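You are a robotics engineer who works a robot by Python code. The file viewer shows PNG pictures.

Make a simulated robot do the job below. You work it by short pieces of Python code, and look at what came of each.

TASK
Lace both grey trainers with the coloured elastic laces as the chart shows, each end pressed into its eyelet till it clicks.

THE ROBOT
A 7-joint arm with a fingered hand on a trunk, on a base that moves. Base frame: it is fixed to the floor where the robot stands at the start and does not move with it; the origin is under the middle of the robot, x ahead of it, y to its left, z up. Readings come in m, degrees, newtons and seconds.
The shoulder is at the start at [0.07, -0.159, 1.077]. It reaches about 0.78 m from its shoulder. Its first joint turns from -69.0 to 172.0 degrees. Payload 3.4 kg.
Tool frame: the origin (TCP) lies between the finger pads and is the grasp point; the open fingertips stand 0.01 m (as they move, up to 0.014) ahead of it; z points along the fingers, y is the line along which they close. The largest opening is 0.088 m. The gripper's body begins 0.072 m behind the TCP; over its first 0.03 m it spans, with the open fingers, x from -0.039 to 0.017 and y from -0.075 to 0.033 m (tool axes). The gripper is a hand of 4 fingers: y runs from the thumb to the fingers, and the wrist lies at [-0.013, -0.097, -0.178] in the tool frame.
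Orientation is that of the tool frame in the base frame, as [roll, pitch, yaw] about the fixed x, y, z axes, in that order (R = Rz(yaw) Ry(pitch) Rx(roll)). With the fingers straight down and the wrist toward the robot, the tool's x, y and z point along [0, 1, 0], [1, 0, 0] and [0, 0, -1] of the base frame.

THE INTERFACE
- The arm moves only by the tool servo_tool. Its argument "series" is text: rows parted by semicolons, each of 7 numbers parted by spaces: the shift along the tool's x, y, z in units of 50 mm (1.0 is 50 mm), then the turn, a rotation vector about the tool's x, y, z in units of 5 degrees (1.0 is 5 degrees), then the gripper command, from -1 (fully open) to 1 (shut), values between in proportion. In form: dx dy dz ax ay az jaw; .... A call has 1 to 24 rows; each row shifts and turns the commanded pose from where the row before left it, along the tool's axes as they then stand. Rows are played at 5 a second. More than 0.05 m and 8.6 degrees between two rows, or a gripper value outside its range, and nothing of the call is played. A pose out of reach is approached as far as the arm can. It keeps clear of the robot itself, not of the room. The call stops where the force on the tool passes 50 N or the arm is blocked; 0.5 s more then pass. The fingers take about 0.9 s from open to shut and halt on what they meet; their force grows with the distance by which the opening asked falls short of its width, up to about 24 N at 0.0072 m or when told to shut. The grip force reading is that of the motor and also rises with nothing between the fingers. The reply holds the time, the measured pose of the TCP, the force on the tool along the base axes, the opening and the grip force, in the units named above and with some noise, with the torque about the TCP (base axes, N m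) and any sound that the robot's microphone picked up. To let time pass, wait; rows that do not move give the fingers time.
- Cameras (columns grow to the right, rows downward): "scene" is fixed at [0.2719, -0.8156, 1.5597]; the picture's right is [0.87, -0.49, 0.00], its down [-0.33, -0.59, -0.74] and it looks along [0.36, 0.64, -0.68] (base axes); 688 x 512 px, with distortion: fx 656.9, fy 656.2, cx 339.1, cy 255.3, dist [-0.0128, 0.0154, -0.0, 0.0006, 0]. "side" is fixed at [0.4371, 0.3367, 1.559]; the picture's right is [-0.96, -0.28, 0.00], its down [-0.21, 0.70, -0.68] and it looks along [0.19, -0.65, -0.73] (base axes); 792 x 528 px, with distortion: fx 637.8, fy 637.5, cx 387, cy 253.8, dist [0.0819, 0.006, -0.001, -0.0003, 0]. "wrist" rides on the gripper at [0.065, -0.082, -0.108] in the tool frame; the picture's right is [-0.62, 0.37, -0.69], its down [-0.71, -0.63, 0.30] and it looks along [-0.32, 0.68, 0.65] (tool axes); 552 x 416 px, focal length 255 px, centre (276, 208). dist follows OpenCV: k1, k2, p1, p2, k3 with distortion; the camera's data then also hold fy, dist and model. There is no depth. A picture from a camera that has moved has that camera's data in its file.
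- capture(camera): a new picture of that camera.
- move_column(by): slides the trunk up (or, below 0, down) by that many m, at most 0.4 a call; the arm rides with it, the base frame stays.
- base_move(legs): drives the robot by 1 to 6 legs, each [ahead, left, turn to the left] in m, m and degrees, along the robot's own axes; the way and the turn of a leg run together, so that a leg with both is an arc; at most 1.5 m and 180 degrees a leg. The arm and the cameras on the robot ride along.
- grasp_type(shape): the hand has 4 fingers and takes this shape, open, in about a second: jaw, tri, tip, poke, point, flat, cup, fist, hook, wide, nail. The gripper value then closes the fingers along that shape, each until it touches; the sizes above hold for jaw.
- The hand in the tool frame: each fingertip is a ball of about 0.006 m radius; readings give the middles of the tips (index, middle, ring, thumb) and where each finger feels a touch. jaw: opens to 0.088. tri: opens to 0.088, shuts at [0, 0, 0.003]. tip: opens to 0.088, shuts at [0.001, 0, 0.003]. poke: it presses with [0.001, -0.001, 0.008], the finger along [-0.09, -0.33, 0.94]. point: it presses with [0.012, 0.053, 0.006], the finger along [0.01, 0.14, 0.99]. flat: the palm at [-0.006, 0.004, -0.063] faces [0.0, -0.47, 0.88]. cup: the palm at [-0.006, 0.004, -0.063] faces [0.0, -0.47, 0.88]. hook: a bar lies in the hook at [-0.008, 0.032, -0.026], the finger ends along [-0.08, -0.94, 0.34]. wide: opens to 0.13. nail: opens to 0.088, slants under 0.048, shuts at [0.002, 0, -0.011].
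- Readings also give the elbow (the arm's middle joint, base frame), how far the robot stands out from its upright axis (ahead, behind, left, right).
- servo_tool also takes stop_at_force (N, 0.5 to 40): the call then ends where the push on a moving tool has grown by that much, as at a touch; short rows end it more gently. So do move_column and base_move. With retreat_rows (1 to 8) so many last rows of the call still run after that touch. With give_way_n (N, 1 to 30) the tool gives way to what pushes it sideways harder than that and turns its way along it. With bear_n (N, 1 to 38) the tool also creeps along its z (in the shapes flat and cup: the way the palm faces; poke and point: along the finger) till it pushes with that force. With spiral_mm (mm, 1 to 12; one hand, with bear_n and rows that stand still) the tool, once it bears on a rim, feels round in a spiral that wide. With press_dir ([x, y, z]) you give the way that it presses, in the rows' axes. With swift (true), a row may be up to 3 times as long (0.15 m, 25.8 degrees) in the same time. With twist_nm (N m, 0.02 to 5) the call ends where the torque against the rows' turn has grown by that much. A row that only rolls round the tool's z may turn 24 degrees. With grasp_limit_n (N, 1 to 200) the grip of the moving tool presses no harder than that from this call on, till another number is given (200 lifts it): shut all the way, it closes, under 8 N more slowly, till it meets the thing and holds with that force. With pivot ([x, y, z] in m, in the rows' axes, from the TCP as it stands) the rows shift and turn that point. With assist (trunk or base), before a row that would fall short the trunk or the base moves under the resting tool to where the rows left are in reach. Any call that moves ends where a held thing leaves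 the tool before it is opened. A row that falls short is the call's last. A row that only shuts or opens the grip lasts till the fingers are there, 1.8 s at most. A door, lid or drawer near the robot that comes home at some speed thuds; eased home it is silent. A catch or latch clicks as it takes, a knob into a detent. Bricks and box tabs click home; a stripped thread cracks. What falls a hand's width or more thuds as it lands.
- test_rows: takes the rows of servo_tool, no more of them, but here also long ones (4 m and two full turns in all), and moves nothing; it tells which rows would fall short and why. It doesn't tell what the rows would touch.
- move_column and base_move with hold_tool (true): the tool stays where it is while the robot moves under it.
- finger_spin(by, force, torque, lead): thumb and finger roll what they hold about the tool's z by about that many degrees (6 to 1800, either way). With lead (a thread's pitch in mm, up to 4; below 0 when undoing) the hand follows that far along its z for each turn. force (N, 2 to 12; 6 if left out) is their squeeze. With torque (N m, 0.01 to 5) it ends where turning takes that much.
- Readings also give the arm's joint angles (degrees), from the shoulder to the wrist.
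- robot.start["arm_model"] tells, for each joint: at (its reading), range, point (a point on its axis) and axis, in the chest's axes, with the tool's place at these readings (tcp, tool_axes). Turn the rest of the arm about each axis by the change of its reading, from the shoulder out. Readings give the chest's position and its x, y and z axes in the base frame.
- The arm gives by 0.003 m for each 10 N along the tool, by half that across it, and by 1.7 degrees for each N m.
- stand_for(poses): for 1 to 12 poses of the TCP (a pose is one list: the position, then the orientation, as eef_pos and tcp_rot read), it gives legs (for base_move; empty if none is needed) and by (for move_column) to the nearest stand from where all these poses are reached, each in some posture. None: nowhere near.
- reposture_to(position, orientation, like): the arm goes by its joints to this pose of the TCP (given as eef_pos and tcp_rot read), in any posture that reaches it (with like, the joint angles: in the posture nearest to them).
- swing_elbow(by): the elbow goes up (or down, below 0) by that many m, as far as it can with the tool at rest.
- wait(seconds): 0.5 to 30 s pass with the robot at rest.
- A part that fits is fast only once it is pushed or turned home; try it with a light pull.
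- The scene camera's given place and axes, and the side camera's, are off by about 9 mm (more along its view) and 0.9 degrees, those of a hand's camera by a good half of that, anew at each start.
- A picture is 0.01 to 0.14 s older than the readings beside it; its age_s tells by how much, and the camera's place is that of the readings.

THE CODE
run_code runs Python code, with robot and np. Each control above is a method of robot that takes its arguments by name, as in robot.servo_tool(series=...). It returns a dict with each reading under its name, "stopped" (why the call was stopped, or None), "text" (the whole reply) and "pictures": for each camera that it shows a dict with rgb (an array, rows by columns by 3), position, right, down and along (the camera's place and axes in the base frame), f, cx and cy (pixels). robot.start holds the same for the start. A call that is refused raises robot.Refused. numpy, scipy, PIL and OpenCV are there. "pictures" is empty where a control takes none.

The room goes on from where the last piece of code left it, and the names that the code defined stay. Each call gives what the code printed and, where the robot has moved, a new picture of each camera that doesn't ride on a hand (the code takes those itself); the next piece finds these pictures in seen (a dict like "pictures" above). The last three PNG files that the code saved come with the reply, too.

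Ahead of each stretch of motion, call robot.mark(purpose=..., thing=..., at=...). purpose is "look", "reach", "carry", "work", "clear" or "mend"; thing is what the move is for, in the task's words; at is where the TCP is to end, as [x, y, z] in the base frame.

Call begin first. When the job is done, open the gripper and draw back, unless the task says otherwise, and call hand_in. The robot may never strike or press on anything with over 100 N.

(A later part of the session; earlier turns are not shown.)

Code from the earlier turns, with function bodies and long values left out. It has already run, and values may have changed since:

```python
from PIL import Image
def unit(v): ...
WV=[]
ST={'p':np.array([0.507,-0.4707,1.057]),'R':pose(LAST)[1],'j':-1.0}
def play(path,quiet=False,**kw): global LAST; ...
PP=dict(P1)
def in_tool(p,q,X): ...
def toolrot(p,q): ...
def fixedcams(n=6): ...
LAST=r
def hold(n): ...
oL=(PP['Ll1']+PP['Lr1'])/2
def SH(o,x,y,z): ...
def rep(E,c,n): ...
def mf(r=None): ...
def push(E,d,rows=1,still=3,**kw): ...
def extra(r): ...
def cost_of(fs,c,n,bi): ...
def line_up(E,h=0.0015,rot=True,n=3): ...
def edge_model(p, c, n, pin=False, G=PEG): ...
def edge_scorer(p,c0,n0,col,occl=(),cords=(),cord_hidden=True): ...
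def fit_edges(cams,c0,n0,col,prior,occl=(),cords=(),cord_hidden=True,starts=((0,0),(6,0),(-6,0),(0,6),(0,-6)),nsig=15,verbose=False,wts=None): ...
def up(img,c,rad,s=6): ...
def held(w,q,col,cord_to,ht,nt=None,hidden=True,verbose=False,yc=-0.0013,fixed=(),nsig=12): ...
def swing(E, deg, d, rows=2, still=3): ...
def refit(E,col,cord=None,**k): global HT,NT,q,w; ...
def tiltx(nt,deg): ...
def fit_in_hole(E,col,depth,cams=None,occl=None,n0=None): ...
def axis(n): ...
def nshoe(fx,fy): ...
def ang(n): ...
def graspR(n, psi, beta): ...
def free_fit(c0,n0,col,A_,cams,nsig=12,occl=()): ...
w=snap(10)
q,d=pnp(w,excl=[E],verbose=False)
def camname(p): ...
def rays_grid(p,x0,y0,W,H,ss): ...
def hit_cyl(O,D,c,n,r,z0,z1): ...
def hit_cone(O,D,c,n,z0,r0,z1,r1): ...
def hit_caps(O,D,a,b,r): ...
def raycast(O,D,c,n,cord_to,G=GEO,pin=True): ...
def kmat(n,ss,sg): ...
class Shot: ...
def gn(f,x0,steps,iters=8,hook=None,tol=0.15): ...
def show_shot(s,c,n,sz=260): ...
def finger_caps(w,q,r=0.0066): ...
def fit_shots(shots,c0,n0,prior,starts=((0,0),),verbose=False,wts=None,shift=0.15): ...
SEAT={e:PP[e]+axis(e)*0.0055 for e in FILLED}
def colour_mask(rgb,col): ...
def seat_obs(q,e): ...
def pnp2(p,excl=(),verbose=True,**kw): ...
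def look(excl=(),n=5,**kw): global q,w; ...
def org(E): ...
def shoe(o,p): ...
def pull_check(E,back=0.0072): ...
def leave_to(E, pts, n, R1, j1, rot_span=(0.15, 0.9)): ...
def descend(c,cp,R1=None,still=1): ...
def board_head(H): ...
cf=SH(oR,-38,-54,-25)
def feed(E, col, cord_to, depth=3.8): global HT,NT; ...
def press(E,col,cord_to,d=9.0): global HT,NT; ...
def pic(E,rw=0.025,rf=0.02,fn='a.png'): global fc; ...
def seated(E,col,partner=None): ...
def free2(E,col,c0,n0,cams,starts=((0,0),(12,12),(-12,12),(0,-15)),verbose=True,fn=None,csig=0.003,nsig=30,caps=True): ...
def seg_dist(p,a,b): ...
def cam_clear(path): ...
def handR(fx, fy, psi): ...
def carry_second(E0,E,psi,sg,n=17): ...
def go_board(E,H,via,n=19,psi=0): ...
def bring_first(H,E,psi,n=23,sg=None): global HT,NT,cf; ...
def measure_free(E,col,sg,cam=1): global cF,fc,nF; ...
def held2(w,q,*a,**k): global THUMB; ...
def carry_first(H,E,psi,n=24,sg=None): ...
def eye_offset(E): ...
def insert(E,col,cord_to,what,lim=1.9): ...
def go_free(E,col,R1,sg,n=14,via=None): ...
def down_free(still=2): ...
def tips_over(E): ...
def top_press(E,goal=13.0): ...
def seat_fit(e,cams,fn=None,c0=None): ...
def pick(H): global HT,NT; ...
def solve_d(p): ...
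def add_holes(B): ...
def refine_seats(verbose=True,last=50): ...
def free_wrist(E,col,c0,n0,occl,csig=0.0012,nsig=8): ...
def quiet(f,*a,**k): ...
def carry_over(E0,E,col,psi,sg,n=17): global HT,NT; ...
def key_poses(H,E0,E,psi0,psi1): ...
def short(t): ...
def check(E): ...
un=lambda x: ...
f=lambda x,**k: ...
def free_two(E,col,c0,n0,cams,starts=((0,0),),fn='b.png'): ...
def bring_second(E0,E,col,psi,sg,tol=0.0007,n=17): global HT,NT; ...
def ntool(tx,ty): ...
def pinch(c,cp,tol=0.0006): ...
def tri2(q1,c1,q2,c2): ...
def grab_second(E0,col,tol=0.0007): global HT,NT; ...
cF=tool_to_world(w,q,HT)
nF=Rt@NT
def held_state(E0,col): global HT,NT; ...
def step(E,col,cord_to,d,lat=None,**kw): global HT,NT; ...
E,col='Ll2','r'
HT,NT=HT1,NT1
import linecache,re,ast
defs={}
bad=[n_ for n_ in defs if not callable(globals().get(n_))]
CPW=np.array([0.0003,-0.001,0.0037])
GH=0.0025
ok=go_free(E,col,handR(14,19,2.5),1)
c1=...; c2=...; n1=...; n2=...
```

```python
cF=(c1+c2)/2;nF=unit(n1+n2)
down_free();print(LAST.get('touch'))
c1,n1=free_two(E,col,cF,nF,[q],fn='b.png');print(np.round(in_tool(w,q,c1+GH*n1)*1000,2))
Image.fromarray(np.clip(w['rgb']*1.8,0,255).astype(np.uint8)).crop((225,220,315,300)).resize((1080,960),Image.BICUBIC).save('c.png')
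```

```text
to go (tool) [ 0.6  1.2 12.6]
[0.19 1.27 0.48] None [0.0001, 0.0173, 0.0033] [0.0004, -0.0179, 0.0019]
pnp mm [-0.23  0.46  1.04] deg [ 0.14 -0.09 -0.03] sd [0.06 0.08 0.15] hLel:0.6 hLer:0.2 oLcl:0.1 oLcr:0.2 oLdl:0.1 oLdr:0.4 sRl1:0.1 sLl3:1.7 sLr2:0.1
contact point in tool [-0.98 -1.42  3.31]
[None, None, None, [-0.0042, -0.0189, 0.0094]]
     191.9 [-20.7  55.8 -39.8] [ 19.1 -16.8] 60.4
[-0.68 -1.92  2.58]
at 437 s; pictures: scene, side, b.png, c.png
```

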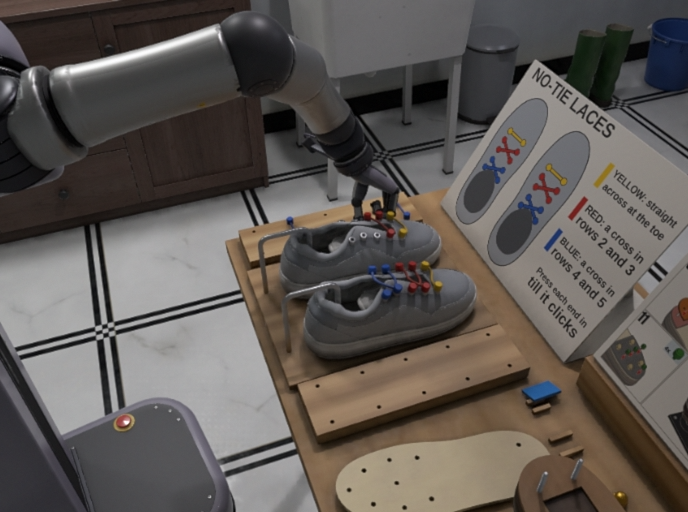

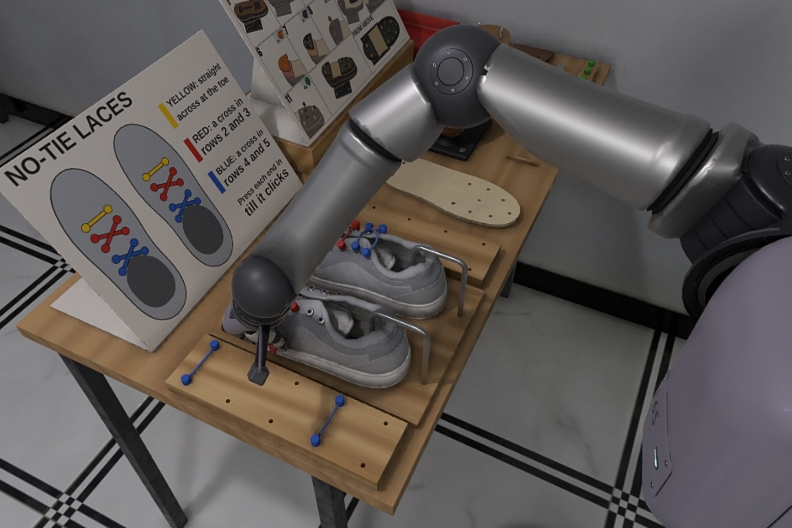

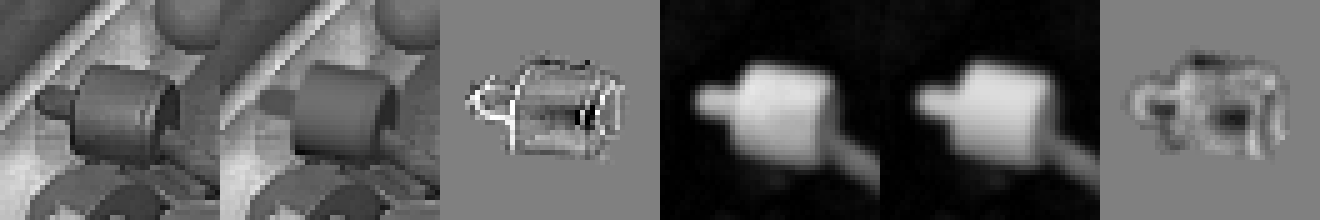

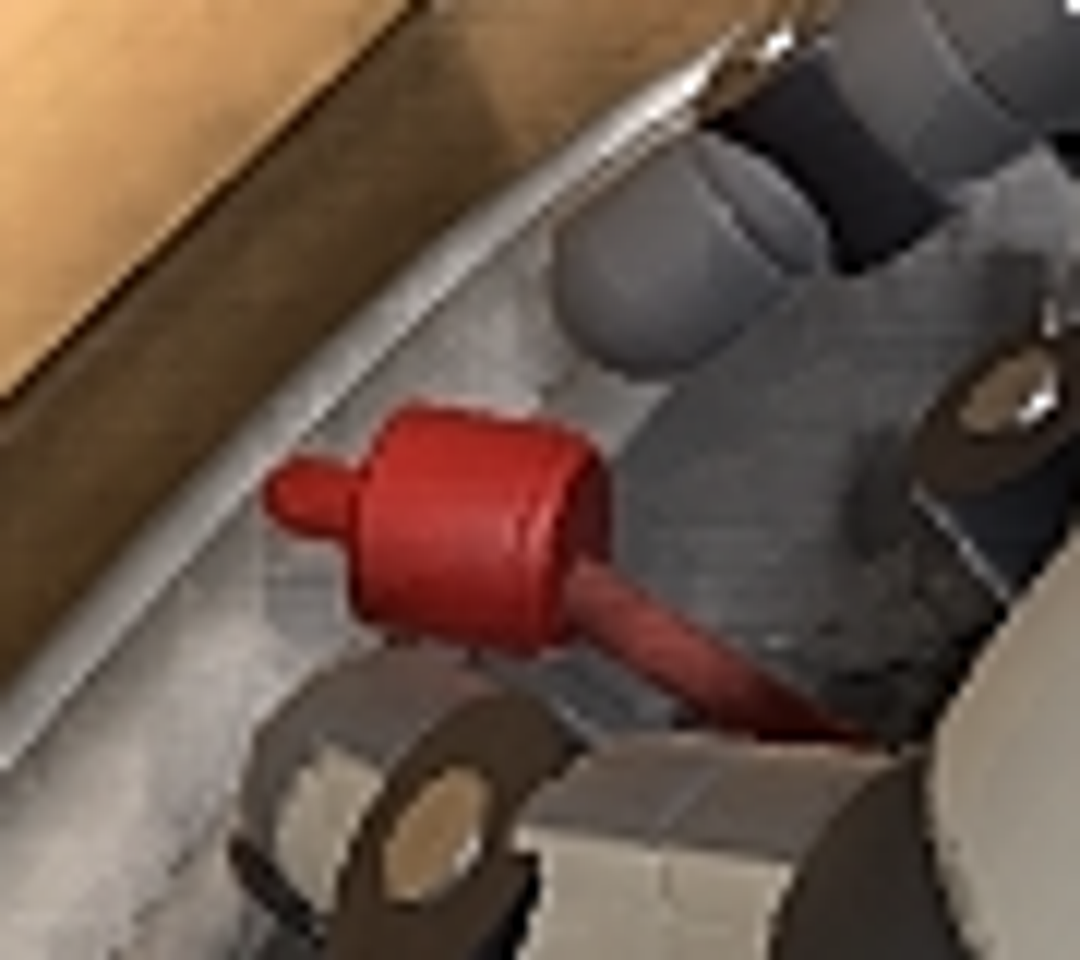

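```python
cF=(cF+c1)/2;nF=unit(nF+n1)
def soft_pinch(shift,lim=7.5,rows=5):
    p=ST['p']+shift;R=ST['R']
    r=play([(p,R,ST['j'])]*int(np.any(shift))+[(p,R,1.0)]*rows,quiet=True,grasp_limit_n=lim)
    print(mf(),r['finger_gap'],r['finger_force'],r['stopped'],r['fingertips'][0],r['fingertips'][3],r.get('touch'));return r
r=soft_pinch(nF*0.0011,rows=4)
E0,E='Ll2','Lr3'
held_state(E0,col)
Image.fromarray(np.clip(w['rgb']*1.8,0,255).astype(np.uint8)).crop((225,220,315,300)).resize((1080,960),Image.BICUBIC).save('c.png')
```

```text
[0.88 3.1  0.3 ] 0.0085 7.8 None [0.0009, 0.0102, 0.0026] [0.0008, -0.0092, 0.0024] [[0.0003, 0.0075, 0.0028], None, None, [-0.0001, -0.0058, 0.0035]]
     132.0 [0.86 0.35 6.62] [-36.3   3.2]
offset -2.43 height of pinch 3.33
at 439 s; pictures: scene, side, b.png, c.png
```

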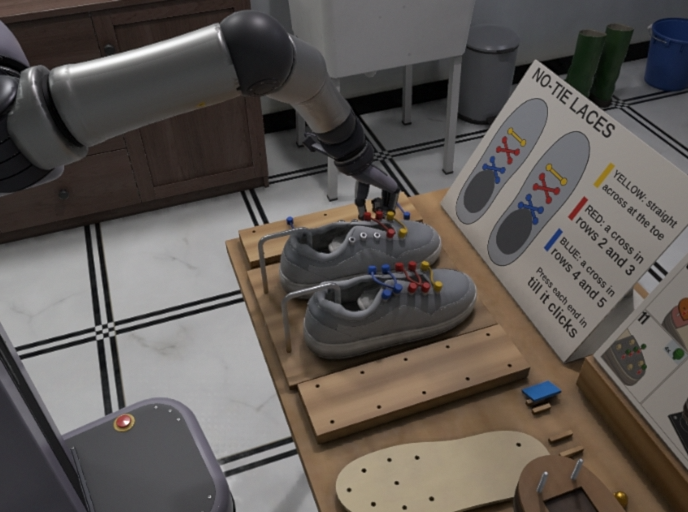

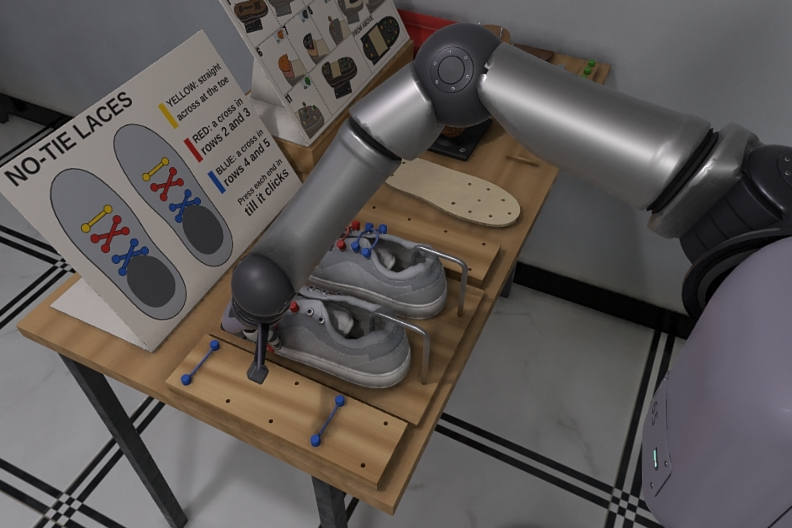

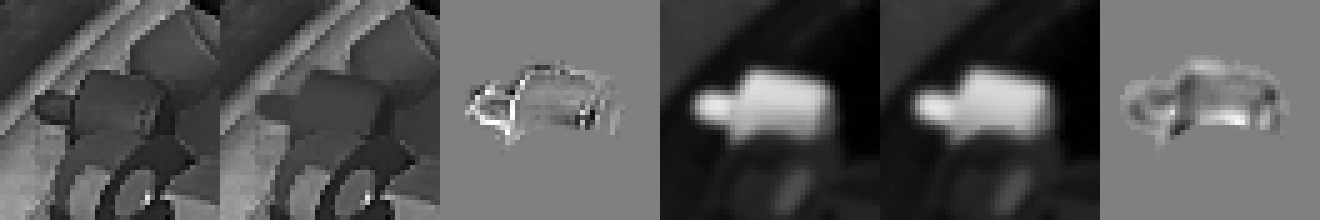

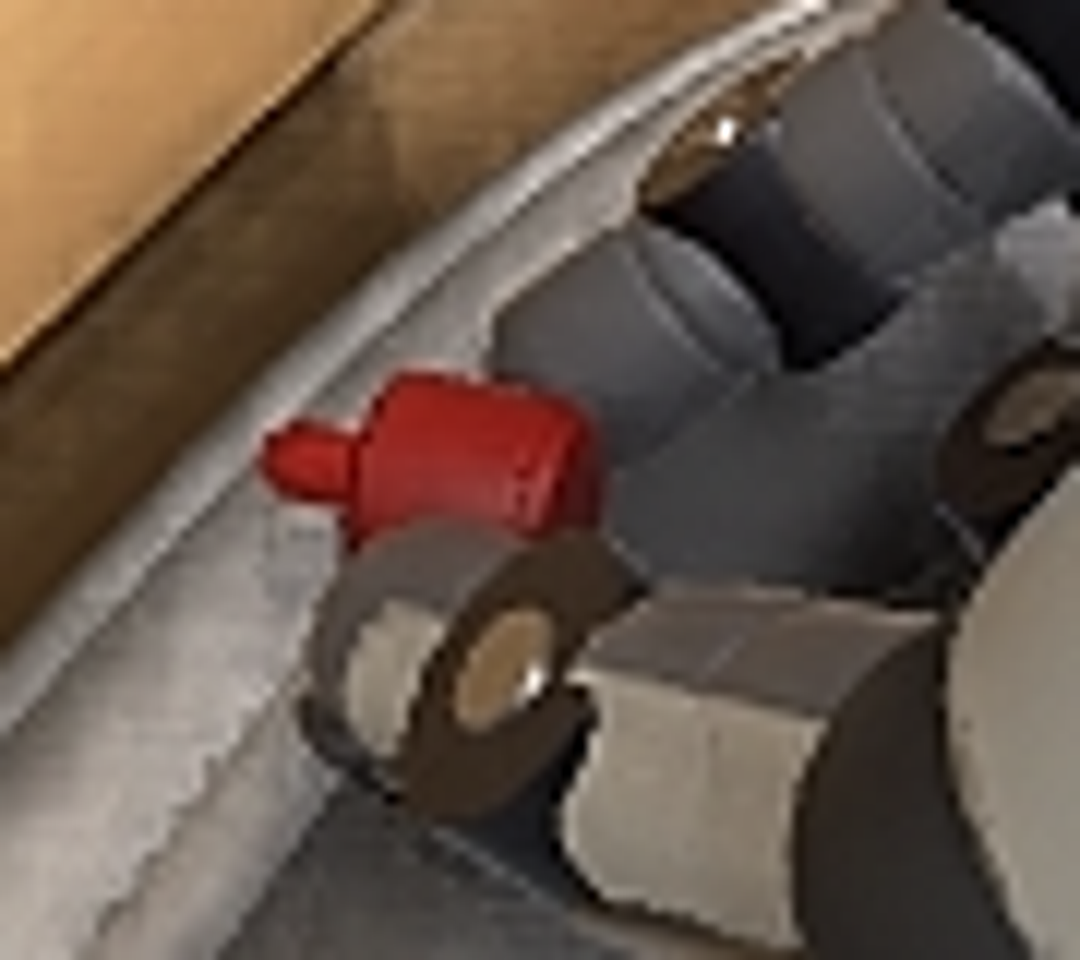

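```python
print(carry_over(E0,E,col,45,1));print(LAST['touch'],LAST['finger_gap'],LAST['finger_force'])
fc=fixedcams(8)
c,n_,HT2,NT2=held2(w,q,col,SEAT[E0],HT,NT,fixed=[fc[0]],fn='b.png',ysig=10);rep(E,c,n_)
```

```text
cord [59, 56, 52, 46, 40, 34, 31, 32, 34, 34, 38, 44, 51, 54, 56, 57, 57, 57] camera 59
every row is in reach
clock=442.5 pos=[0.6928, -0.1756, 0.9172] rot=[167.9, 20.8, 119.7] force=[-0.2, -0.1, 0.0] gap=0.005 force=3.2 joint angles=[125.2, 62.0, 22.8, 118.3, 8.2, 27.4, -105.1] | stopped: None | touch: [[-0.0004, 0.0059, 0.0044], -, -, [0.0001, -0.0061, 0.0038]] / joints allow a turn about the tool's z of: [340.0, -210.0]
[] [-0.0003, 0.0099, 0.0048] [0.0004, -0.0096, 0.0023]
pnp mm [-1.31 -1.44  0.27] deg [ 0.14 -0.03 -0.23] sd [0.08 0.1  0.35] Lr4:0.0 Lr5:0.1 hLel:0.3 hLer:0.3 oLcl:0.1 oLcr:0.6 oLdl:0.1 oLdr:0.6 sRl2:1.0 sLl3:0.9 sLr2:0.2 sLl2:0.3
     246.2 [0.44 0.26 7.18] [-34.4   0.1]
     249.2 [0.48 0.26 7.18] [-34.5  -0.1]
     277.1 [ 0.71 -0.31  6.65] [-34.8   6.8]
Lr3 tip (eyelet axes) [-1.83 -0.89  4.79] tilt [-4. -1.] centre [-2.7 -1.1 17.8]
True
[[-0.0004, 0.0059, 0.0044], None, None, [0.0001, -0.0061, 0.0038]] 0.005 3.2
     269.0 [0.54 0.09 6.99] [-35.2   0.2]
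     272.9 [0.06 0.63 7.74] [-33.3  -1. ]
     285.1 [ 0.46 -0.08  6.95] [-33.7   4.5]
Lr3 tip (eyelet axes) [-2.23 -0.77  4.86] tilt [-3.3 -1.5] centre [-3.  -1.1 17.8]
at 443 s; pictures: scene, side, a.png, b.png
```

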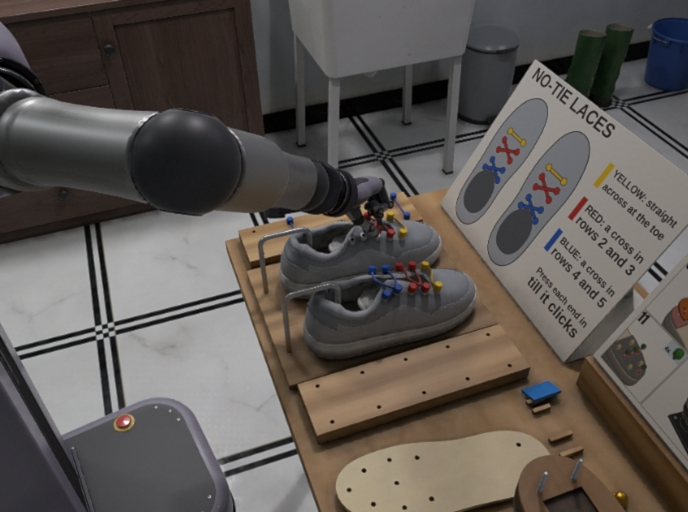

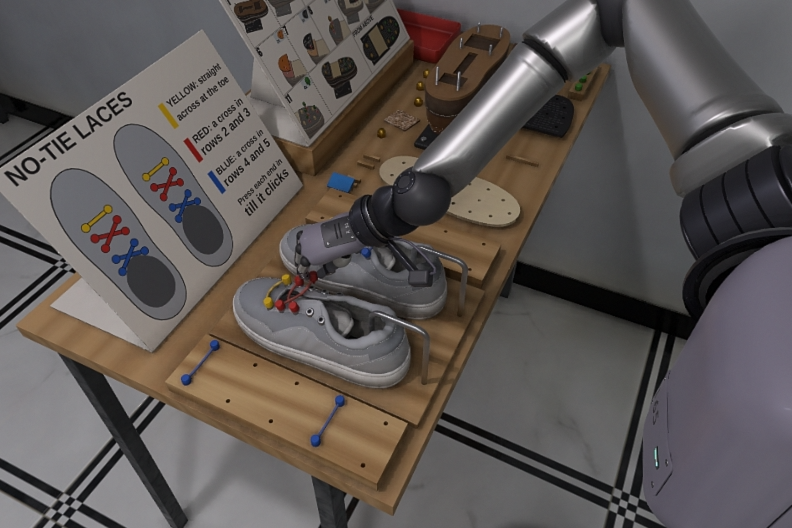

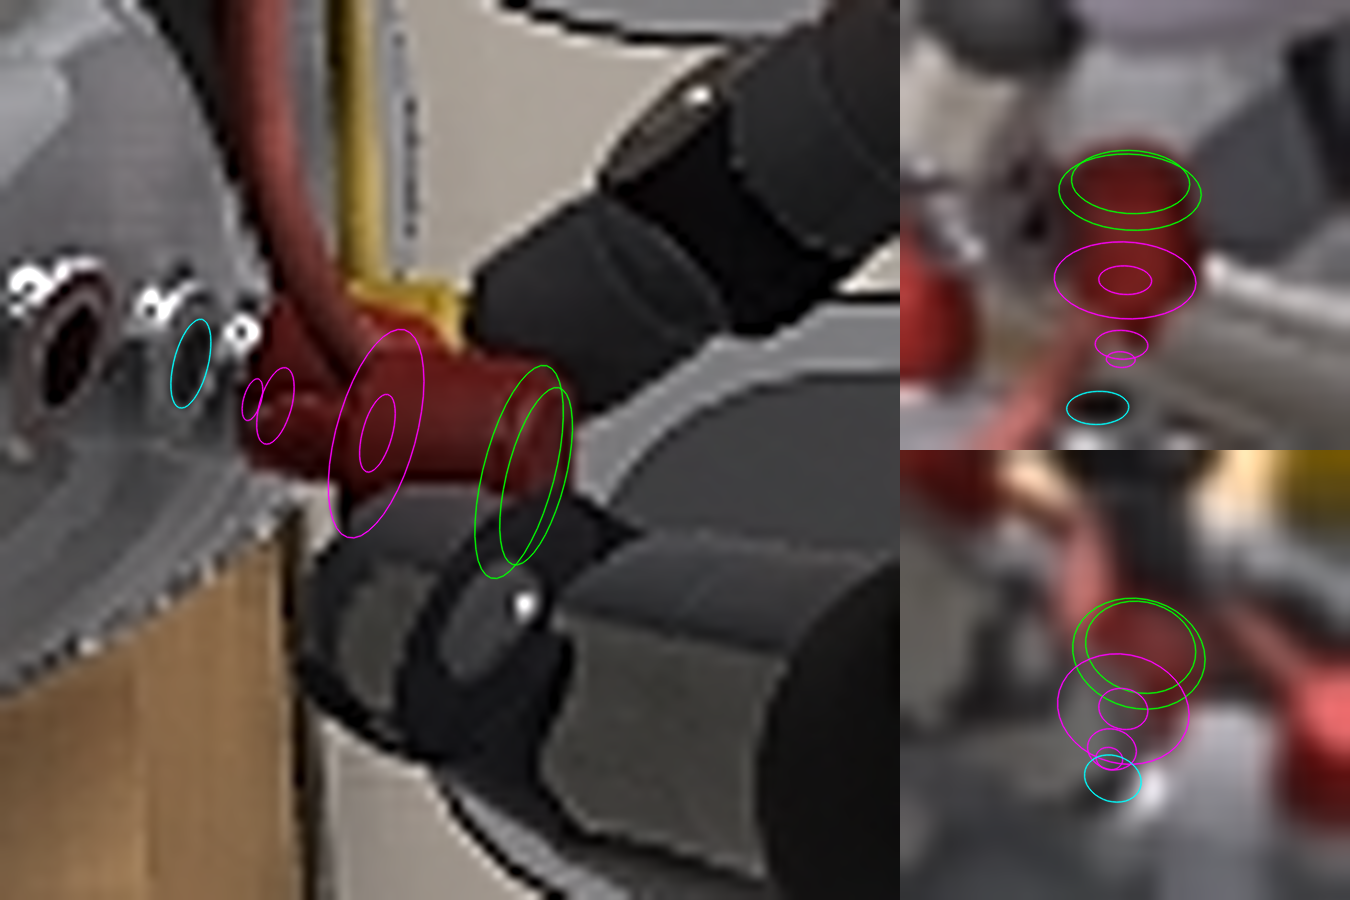

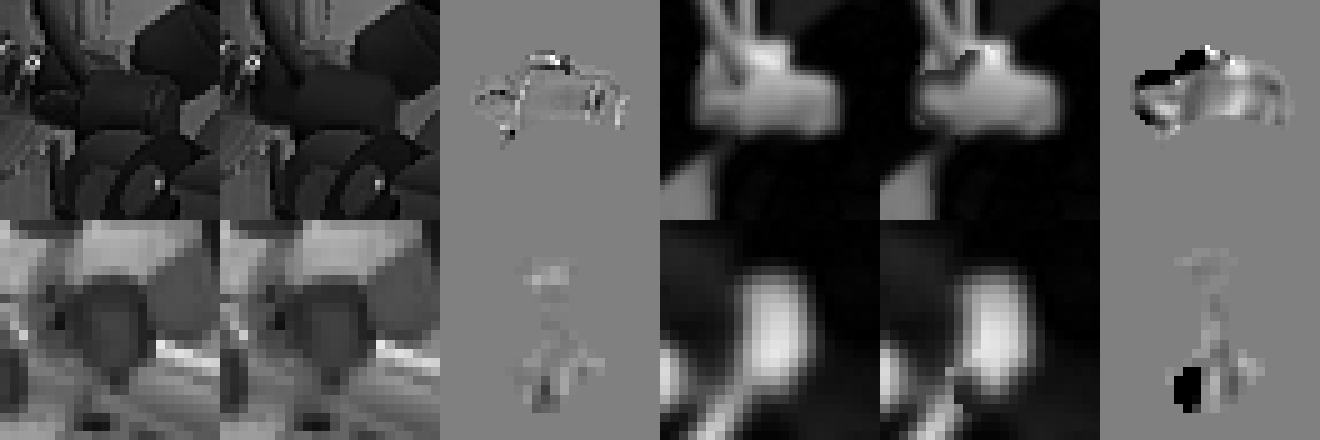

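```python
print(LAST['elbow'],PP[E])
HT=HT2;NT=unit(NT2+np.array([0,0.02,0]));NTk=NT.copy();HTk=HT.copy()
robot.mark(purpose='work',thing='red lace, second end into left shoe eyelet r3',at=list(PP[E]+axis(E)*0.010))
print(feed(E,col,SEAT[E0],depth=4.5));print(LAST['touch'],LAST['finger_gap'],LAST['finger_force']);pic(E)
print(np.round(in_tool(w,q,PP[E]+axis(E)*0.0103)*1000,2),np.round(np.degrees(np.arcsin(toolrot(w,q).T@axis(E))),1))
```

```text
[0.3789, -0.3491, 1.2481] [ 0.6962 -0.1721  0.8939]
Lr3 tip (eyelet axes) [ 0.65 -1.34  3.34] tilt [-0. -0.] centre [ 0.6 -1.3 16.3]
F [-0.3   0.67  4.16] 7.4 0.0039 None [] [0.0011, 0.0105, 0.0046] [-0.0017, -0.0095, 0.0033]
     239.3 [-0.82  0.65  6.36] [-32.5   2.6]
Lr3 tip (eyelet axes) [ 1.28  0.27 -2.74] tilt [-1.2  2.8] centre [ 1.   0.9 10.2]
True
[[-0.0004, 0.0059, 0.0042], None, None, [-0.0002, -0.0051, 0.0027]] 0.0039 7.4
[-0.81 -0.69  6.24] [-35.3   1.5 -54.6]
at 445 s; pictures: scene, side, a.png
```

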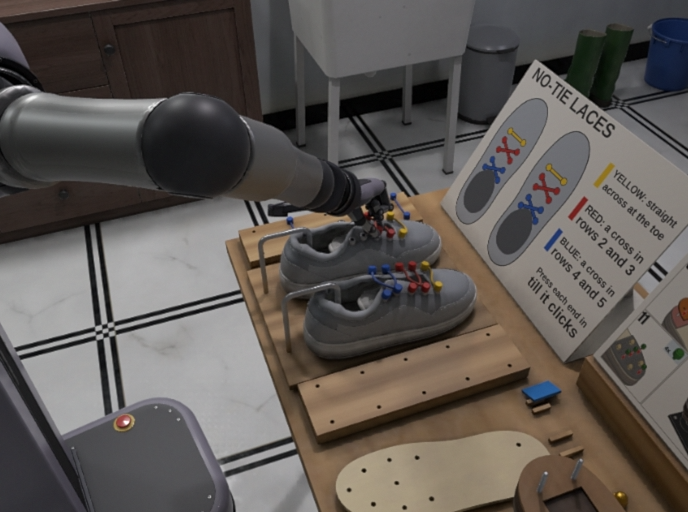

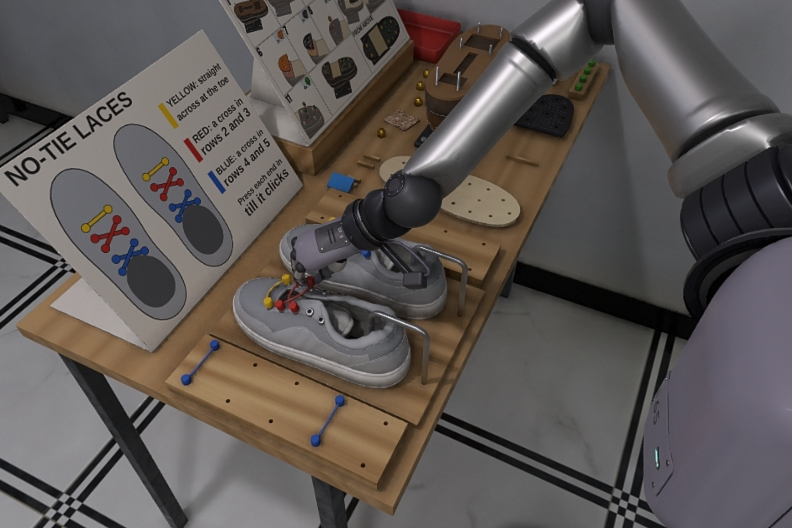

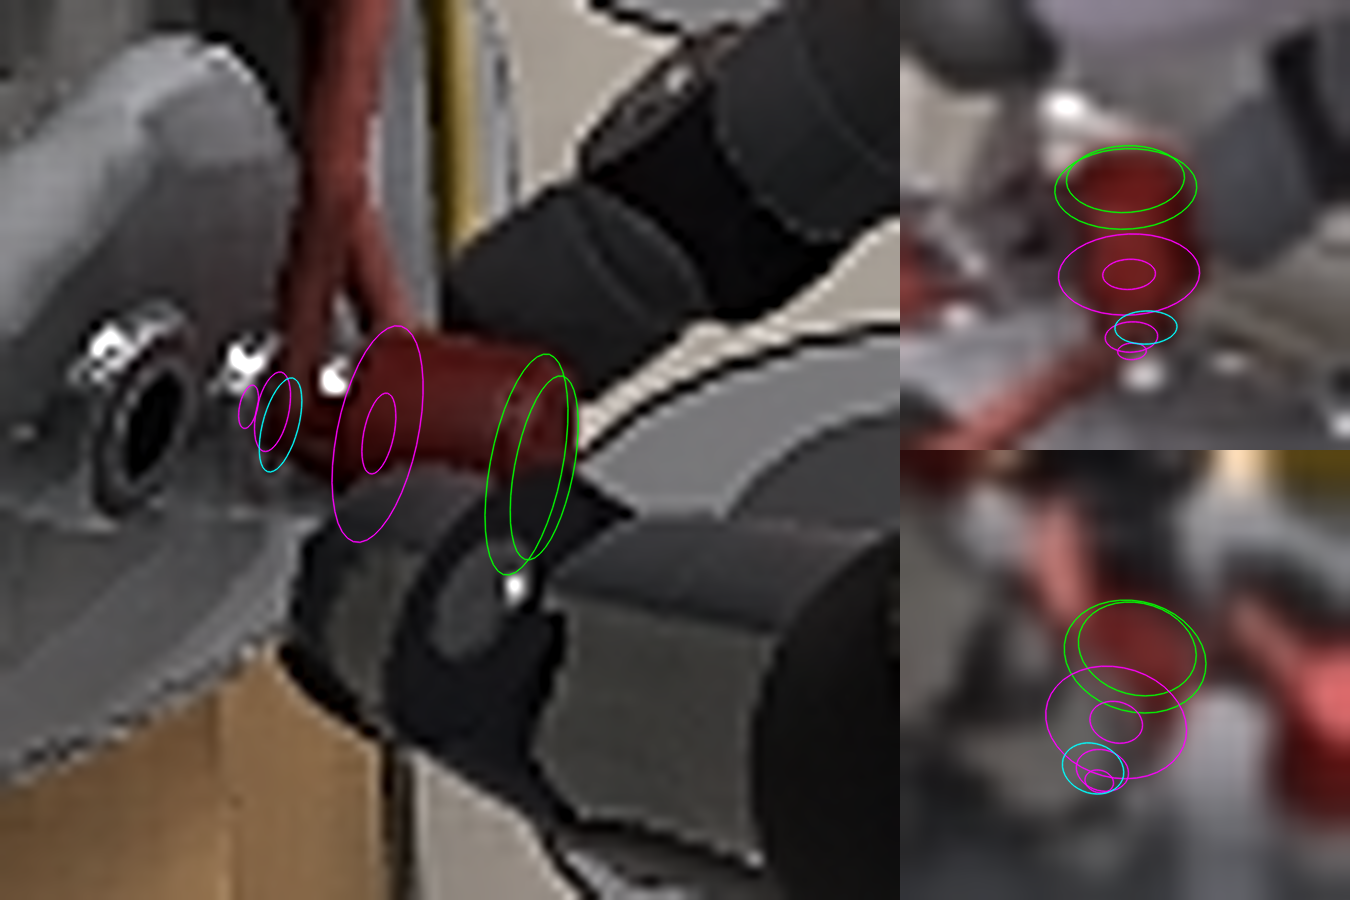

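```python
ok=step(E,col,SEAT[E0],4.5,lat=[-0.2,-0.1]);print(ok);pic(E)
```

```text
push [-0.2 -0.1 -4.5] F [-0.79  0.72  7.51] grip 7.6 0.0048 None ['touch: [[-0.001, 0.0064, 0.0039], -, -, [-0.0017, -0.0052, 0.0033]]']
[] [0.0011, 0.0105, 0.0046] [-0.0013, -0.0089, 0.0019]
     229.6 [-2.24  1.05  5.83] [-24.   -4.1]
Lr3 tip (eyelet axes) [ 4.52  0.31 -4.35] tilt [-12.    3.9] centre [1.8 1.2 8.3]
offset -3.0 height of pinch 1.5
False
at 446 s; pictures: scene, side, a.png
```

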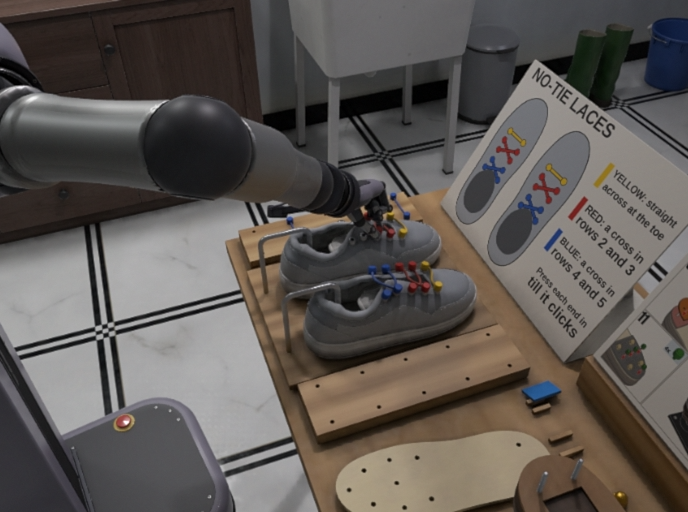

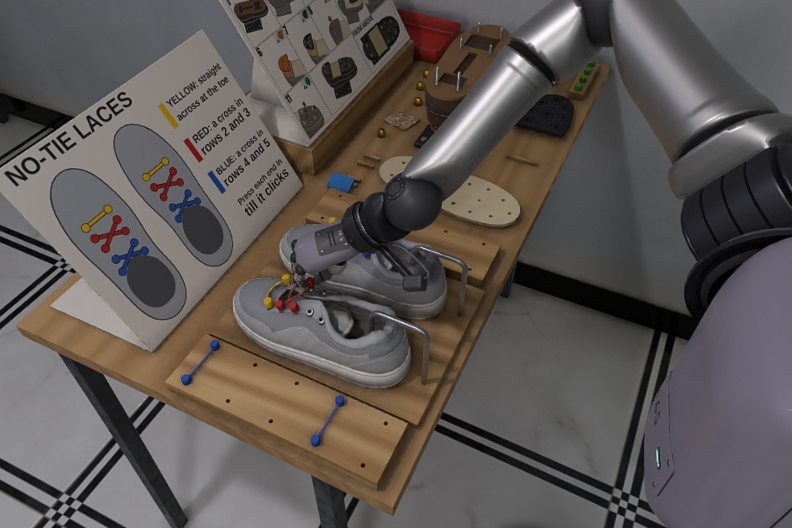

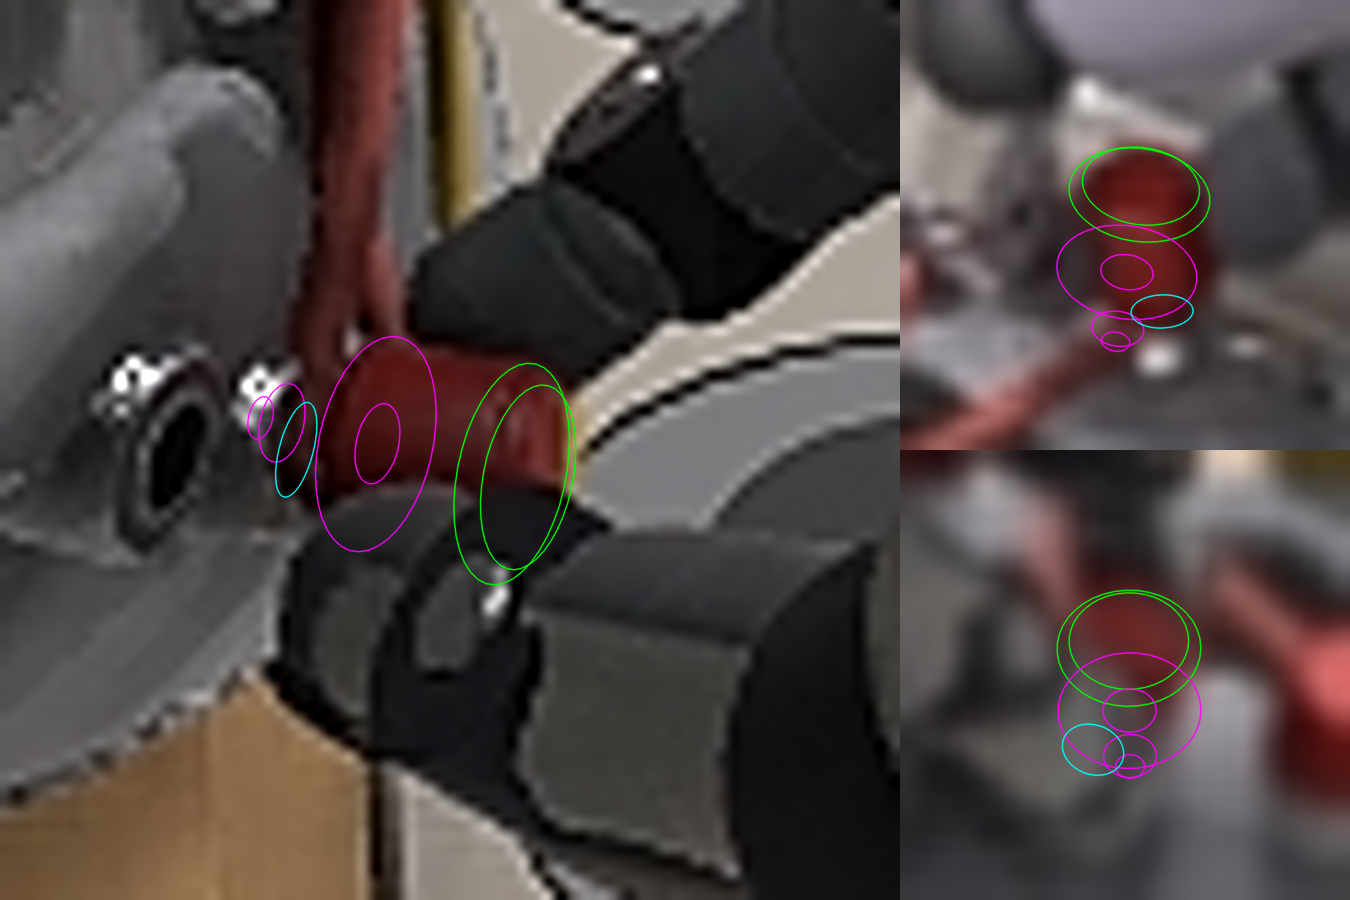

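```python
HT=in_tool(w,q,PP[E]+axis(E)*0.008);NT=toolrot(w,q).T@axis(E);print(np.round(HT*1000,2))
r=push(E,[0,0,-4.2],rows=2,still=2);print(extra(r),r['fingertips'][0],r['fingertips'][3])
look(excl=[E],n=5,verbose=False);HT=in_tool(w,q,PP[E]+axis(E)*0.0054);print(np.round(HT*1000,2));pic(E)
```

```text
[-1.73 -1.07  5.8 ]
push [ 0.   0.  -4.2] F [-1.46 -0.18  8.68] grip 7.5 0.0043 None ['touch: [[0.0003, 0.0056, 0.0028], -, -, [-0.0016, -0.0057, 0.0027]]', 'heard: snap']
['heard: snap'] [0.0012, 0.0089, 0.0043] [-0.001, -0.0096, 0.0035]
[-2.2  -0.75  4.8 ]
at 447 s; pictures: scene, side, a.png
```

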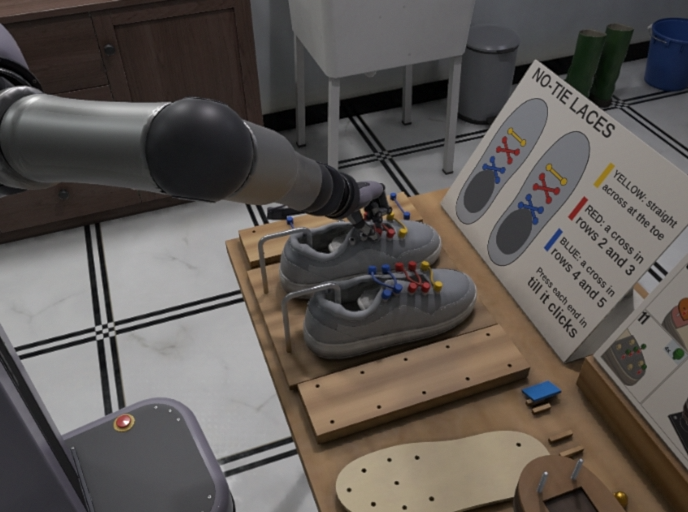

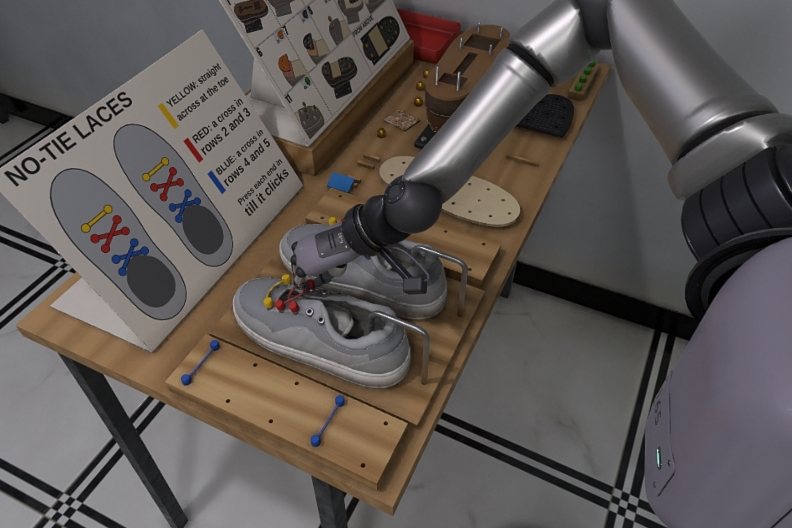

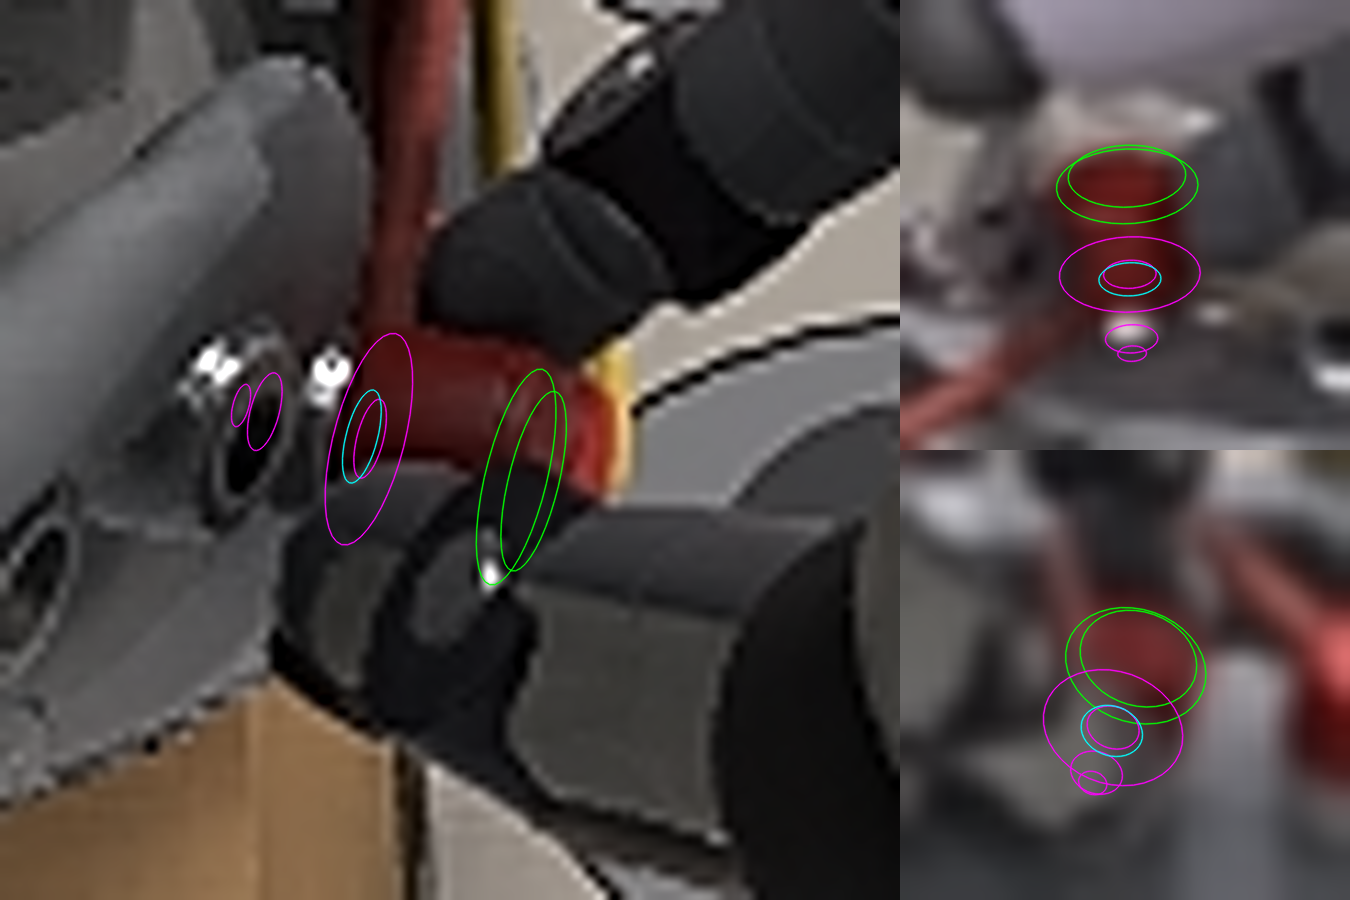

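```python
seated(E,col,E0);okc=check(E);print(okc)
H='hLbl'
if okc:
    ok=go_board(E,H,[SH(oL,-48,8,57),SH(oL,-85,85,46),SH(oL,-128,135,0)],n=19);print(ok)
    if ok: r=pick(H)
    Image.fromarray(w['rgb'].astype(np.uint8)).resize((1104,832)).save('c.png')
```

```text
pull [ 0.44  0.86 -2.21] 7.4 None []
True
every row is in reach camera 53
clock=454.2 pos=[0.6277, 0.0048, 0.8501] rot=[179.4, 0.0, 79.9] force=[0.5, 0.4, 0.1] gap=0.0244 force=0.0 joint angles=[100.5, 25.8, 46.2, 118.1, 38.7, 66.8, -55.9] | stopped: None | joints allow a turn about the tool's z of: [280.0, -240.0]
pnp mm [-0.19 -0.14  0.93] deg [ 0.13  0.14 -0.05] sd [0.1  0.13 0.42] hLbl:0.1 hLel:0.1 hLer:0.6 oLal:0.1 oLcl:0.1 oLdl:0.0
True
hLbl shift [ 0.11 -0.28] in tool [ 0.79  1.01 22.74]
to go (tool) [ 0.6  2.  17.2]
[ 0.  -0.2  0.1] None
pnp mm [-0.91 -1.24  1.27] deg [ 0.08  0.21 -0.08] sd [0.09 0.09 0.32] hLbl:0.1 hLel:0.1 hLer:0.7 oLal:0.1 oLcl:0.1 oLdl:0.1 oRel:0.1
hLbl shift [ 0.14 -0.22] in tool [ 1.52 -1.47  7.66]
centring by [ 1.3 -0.   1.9]
pinch 0.0065 8.9 None [] [0.0014, 0.008, 0.0037] [-0.0002, -0.0115, 0.0015] [[0.0005, 0.006, 0.005], None, None, [-0.0006, -0.0076, 0.0022]]
pnp mm [-1.63  0.19  0.19] deg [ 0.12  0.08 -0.06] sd [0.09 0.1  0.44] hLel:0.1 hLer:0.8 oLal:0.0 oLcl:0.0 oLdl:0.1
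     154.8 [-1.2  -1.14  5.63] [ 1.3 -3.7]
at 458 s; pictures: scene, side, c.png
```

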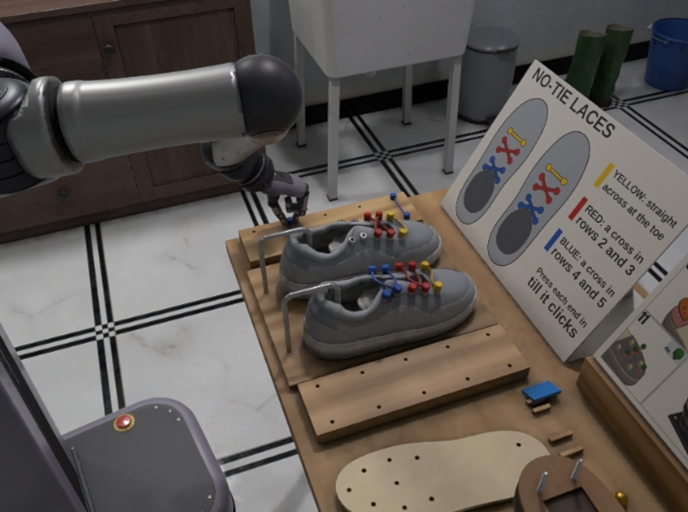

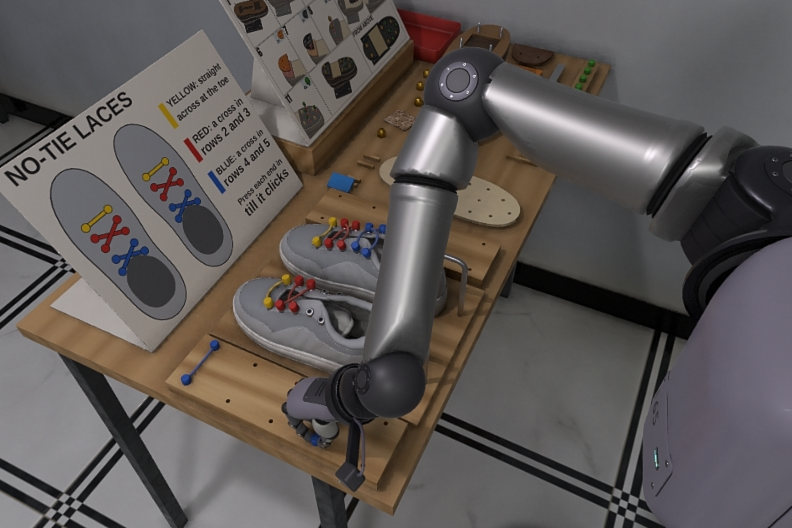

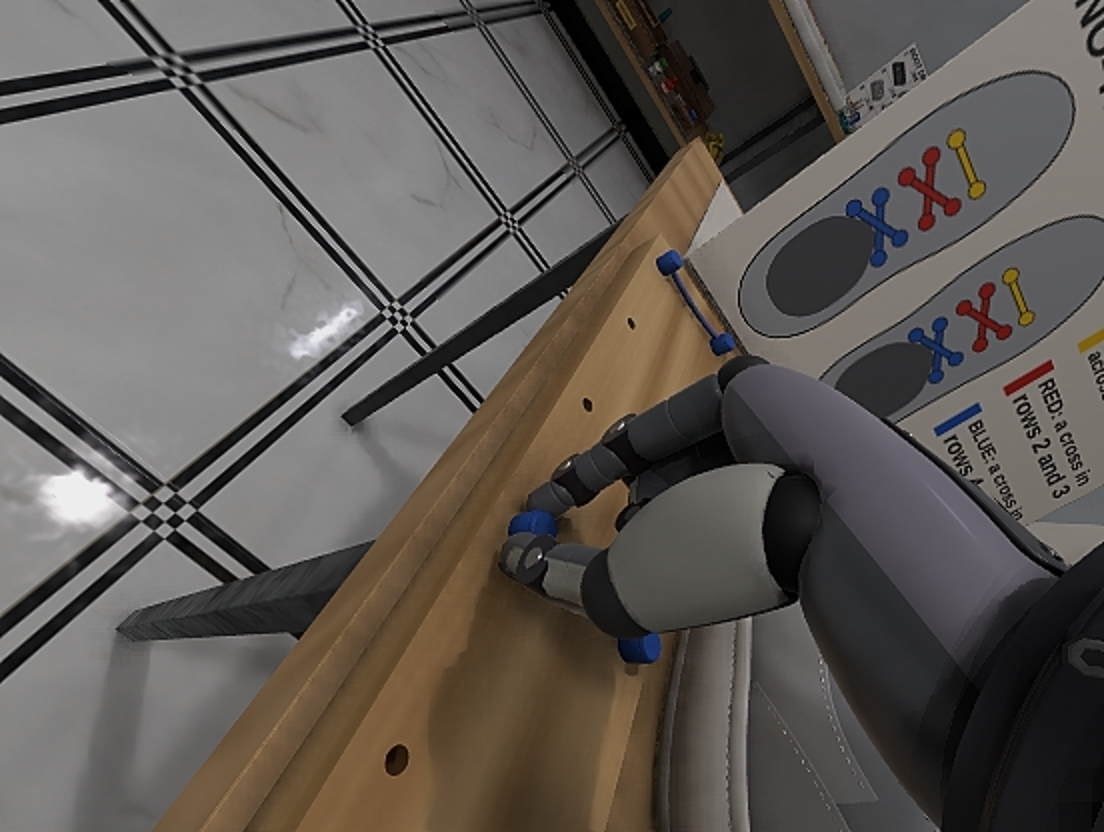

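```python
E,col='Ll5','b'
ok=bring_first(H,E,-45,n=21);print(ok,LAST['touch'],LAST['finger_force'])
if ok:
    add_holes('L');fc=fixedcams(8)
    c,n_,HT2,NT2=held2(w,q,col,cf,HT,NT,fixed=[fc[1]],fn='b.png');rep(E,c,n_);pic(E)
```

```text
every row is in reach camera 164
clock=462.2 pos=[0.6694, -0.1122, 0.9227] rot=[169.4, 21.8, 32.5] force=[0.3, 0.1, 0.2] gap=0.0087 force=3.6 joint angles=[106.3, 19.2, 47.5, 96.0, 75.8, 96.5, -58.0] | stopped: None | touch: [[-0.0002, 0.0051, 0.0025], -, -, [0.0003, -0.0068, 0.0012]] / joints allow a turn about the tool's z of: [280.0, -90.0]
[] [0.0014, 0.008, 0.0037] [0.0, -0.0119, 0.0023]
pnp mm [-1.25 -0.09 -0.2 ] deg [-0.03 -0.08 -0.03] sd [0.15 0.16 0.26] Ll4:0.1 hLer:0.3 oLcr:0.5 oLdr:0.2 sRl1:0.1 sRr1:0.1 sRl2:0.1 sRr2:0.1 sRl5:0.1 sLl1:0.2 sLr1:0.1 sLl3:0.9 sLr2:0.1 sLl2:0.4 sLr3:0.4
     112.2 [-1.38 -1.39  5.  ] [0.5 1.6]
     112.3 [-1.29 -1.48  4.88] [-0.4  3.2]
     113.2 [-1.12 -1.62  4.66] [0.2 2.9]
Ll5 tip (eyelet axes) [-1.18 -0.8   5.53] tilt [ 1.4 -0.6] centre [-0.9 -0.9 18.5]
True [[-0.0002, 0.0051, 0.0025], None, None, [0.0003, -0.0068, 0.0012]] 3.6
     162.1 [-1.15 -1.61  4.64] [0.5 5.5]
     163.6 [-1.17 -1.65  4.6 ] [1.5 3.3]
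     164.1 [-1.09 -1.7   4.56] [-0.1  4.8]
Ll5 tip (eyelet axes) [-1.82  0.11  5.94] tilt [ 4.2 -3.2] centre [-0.9 -0.6 18.9]
at 462 s; pictures: scene, side, b.png, a.png
```

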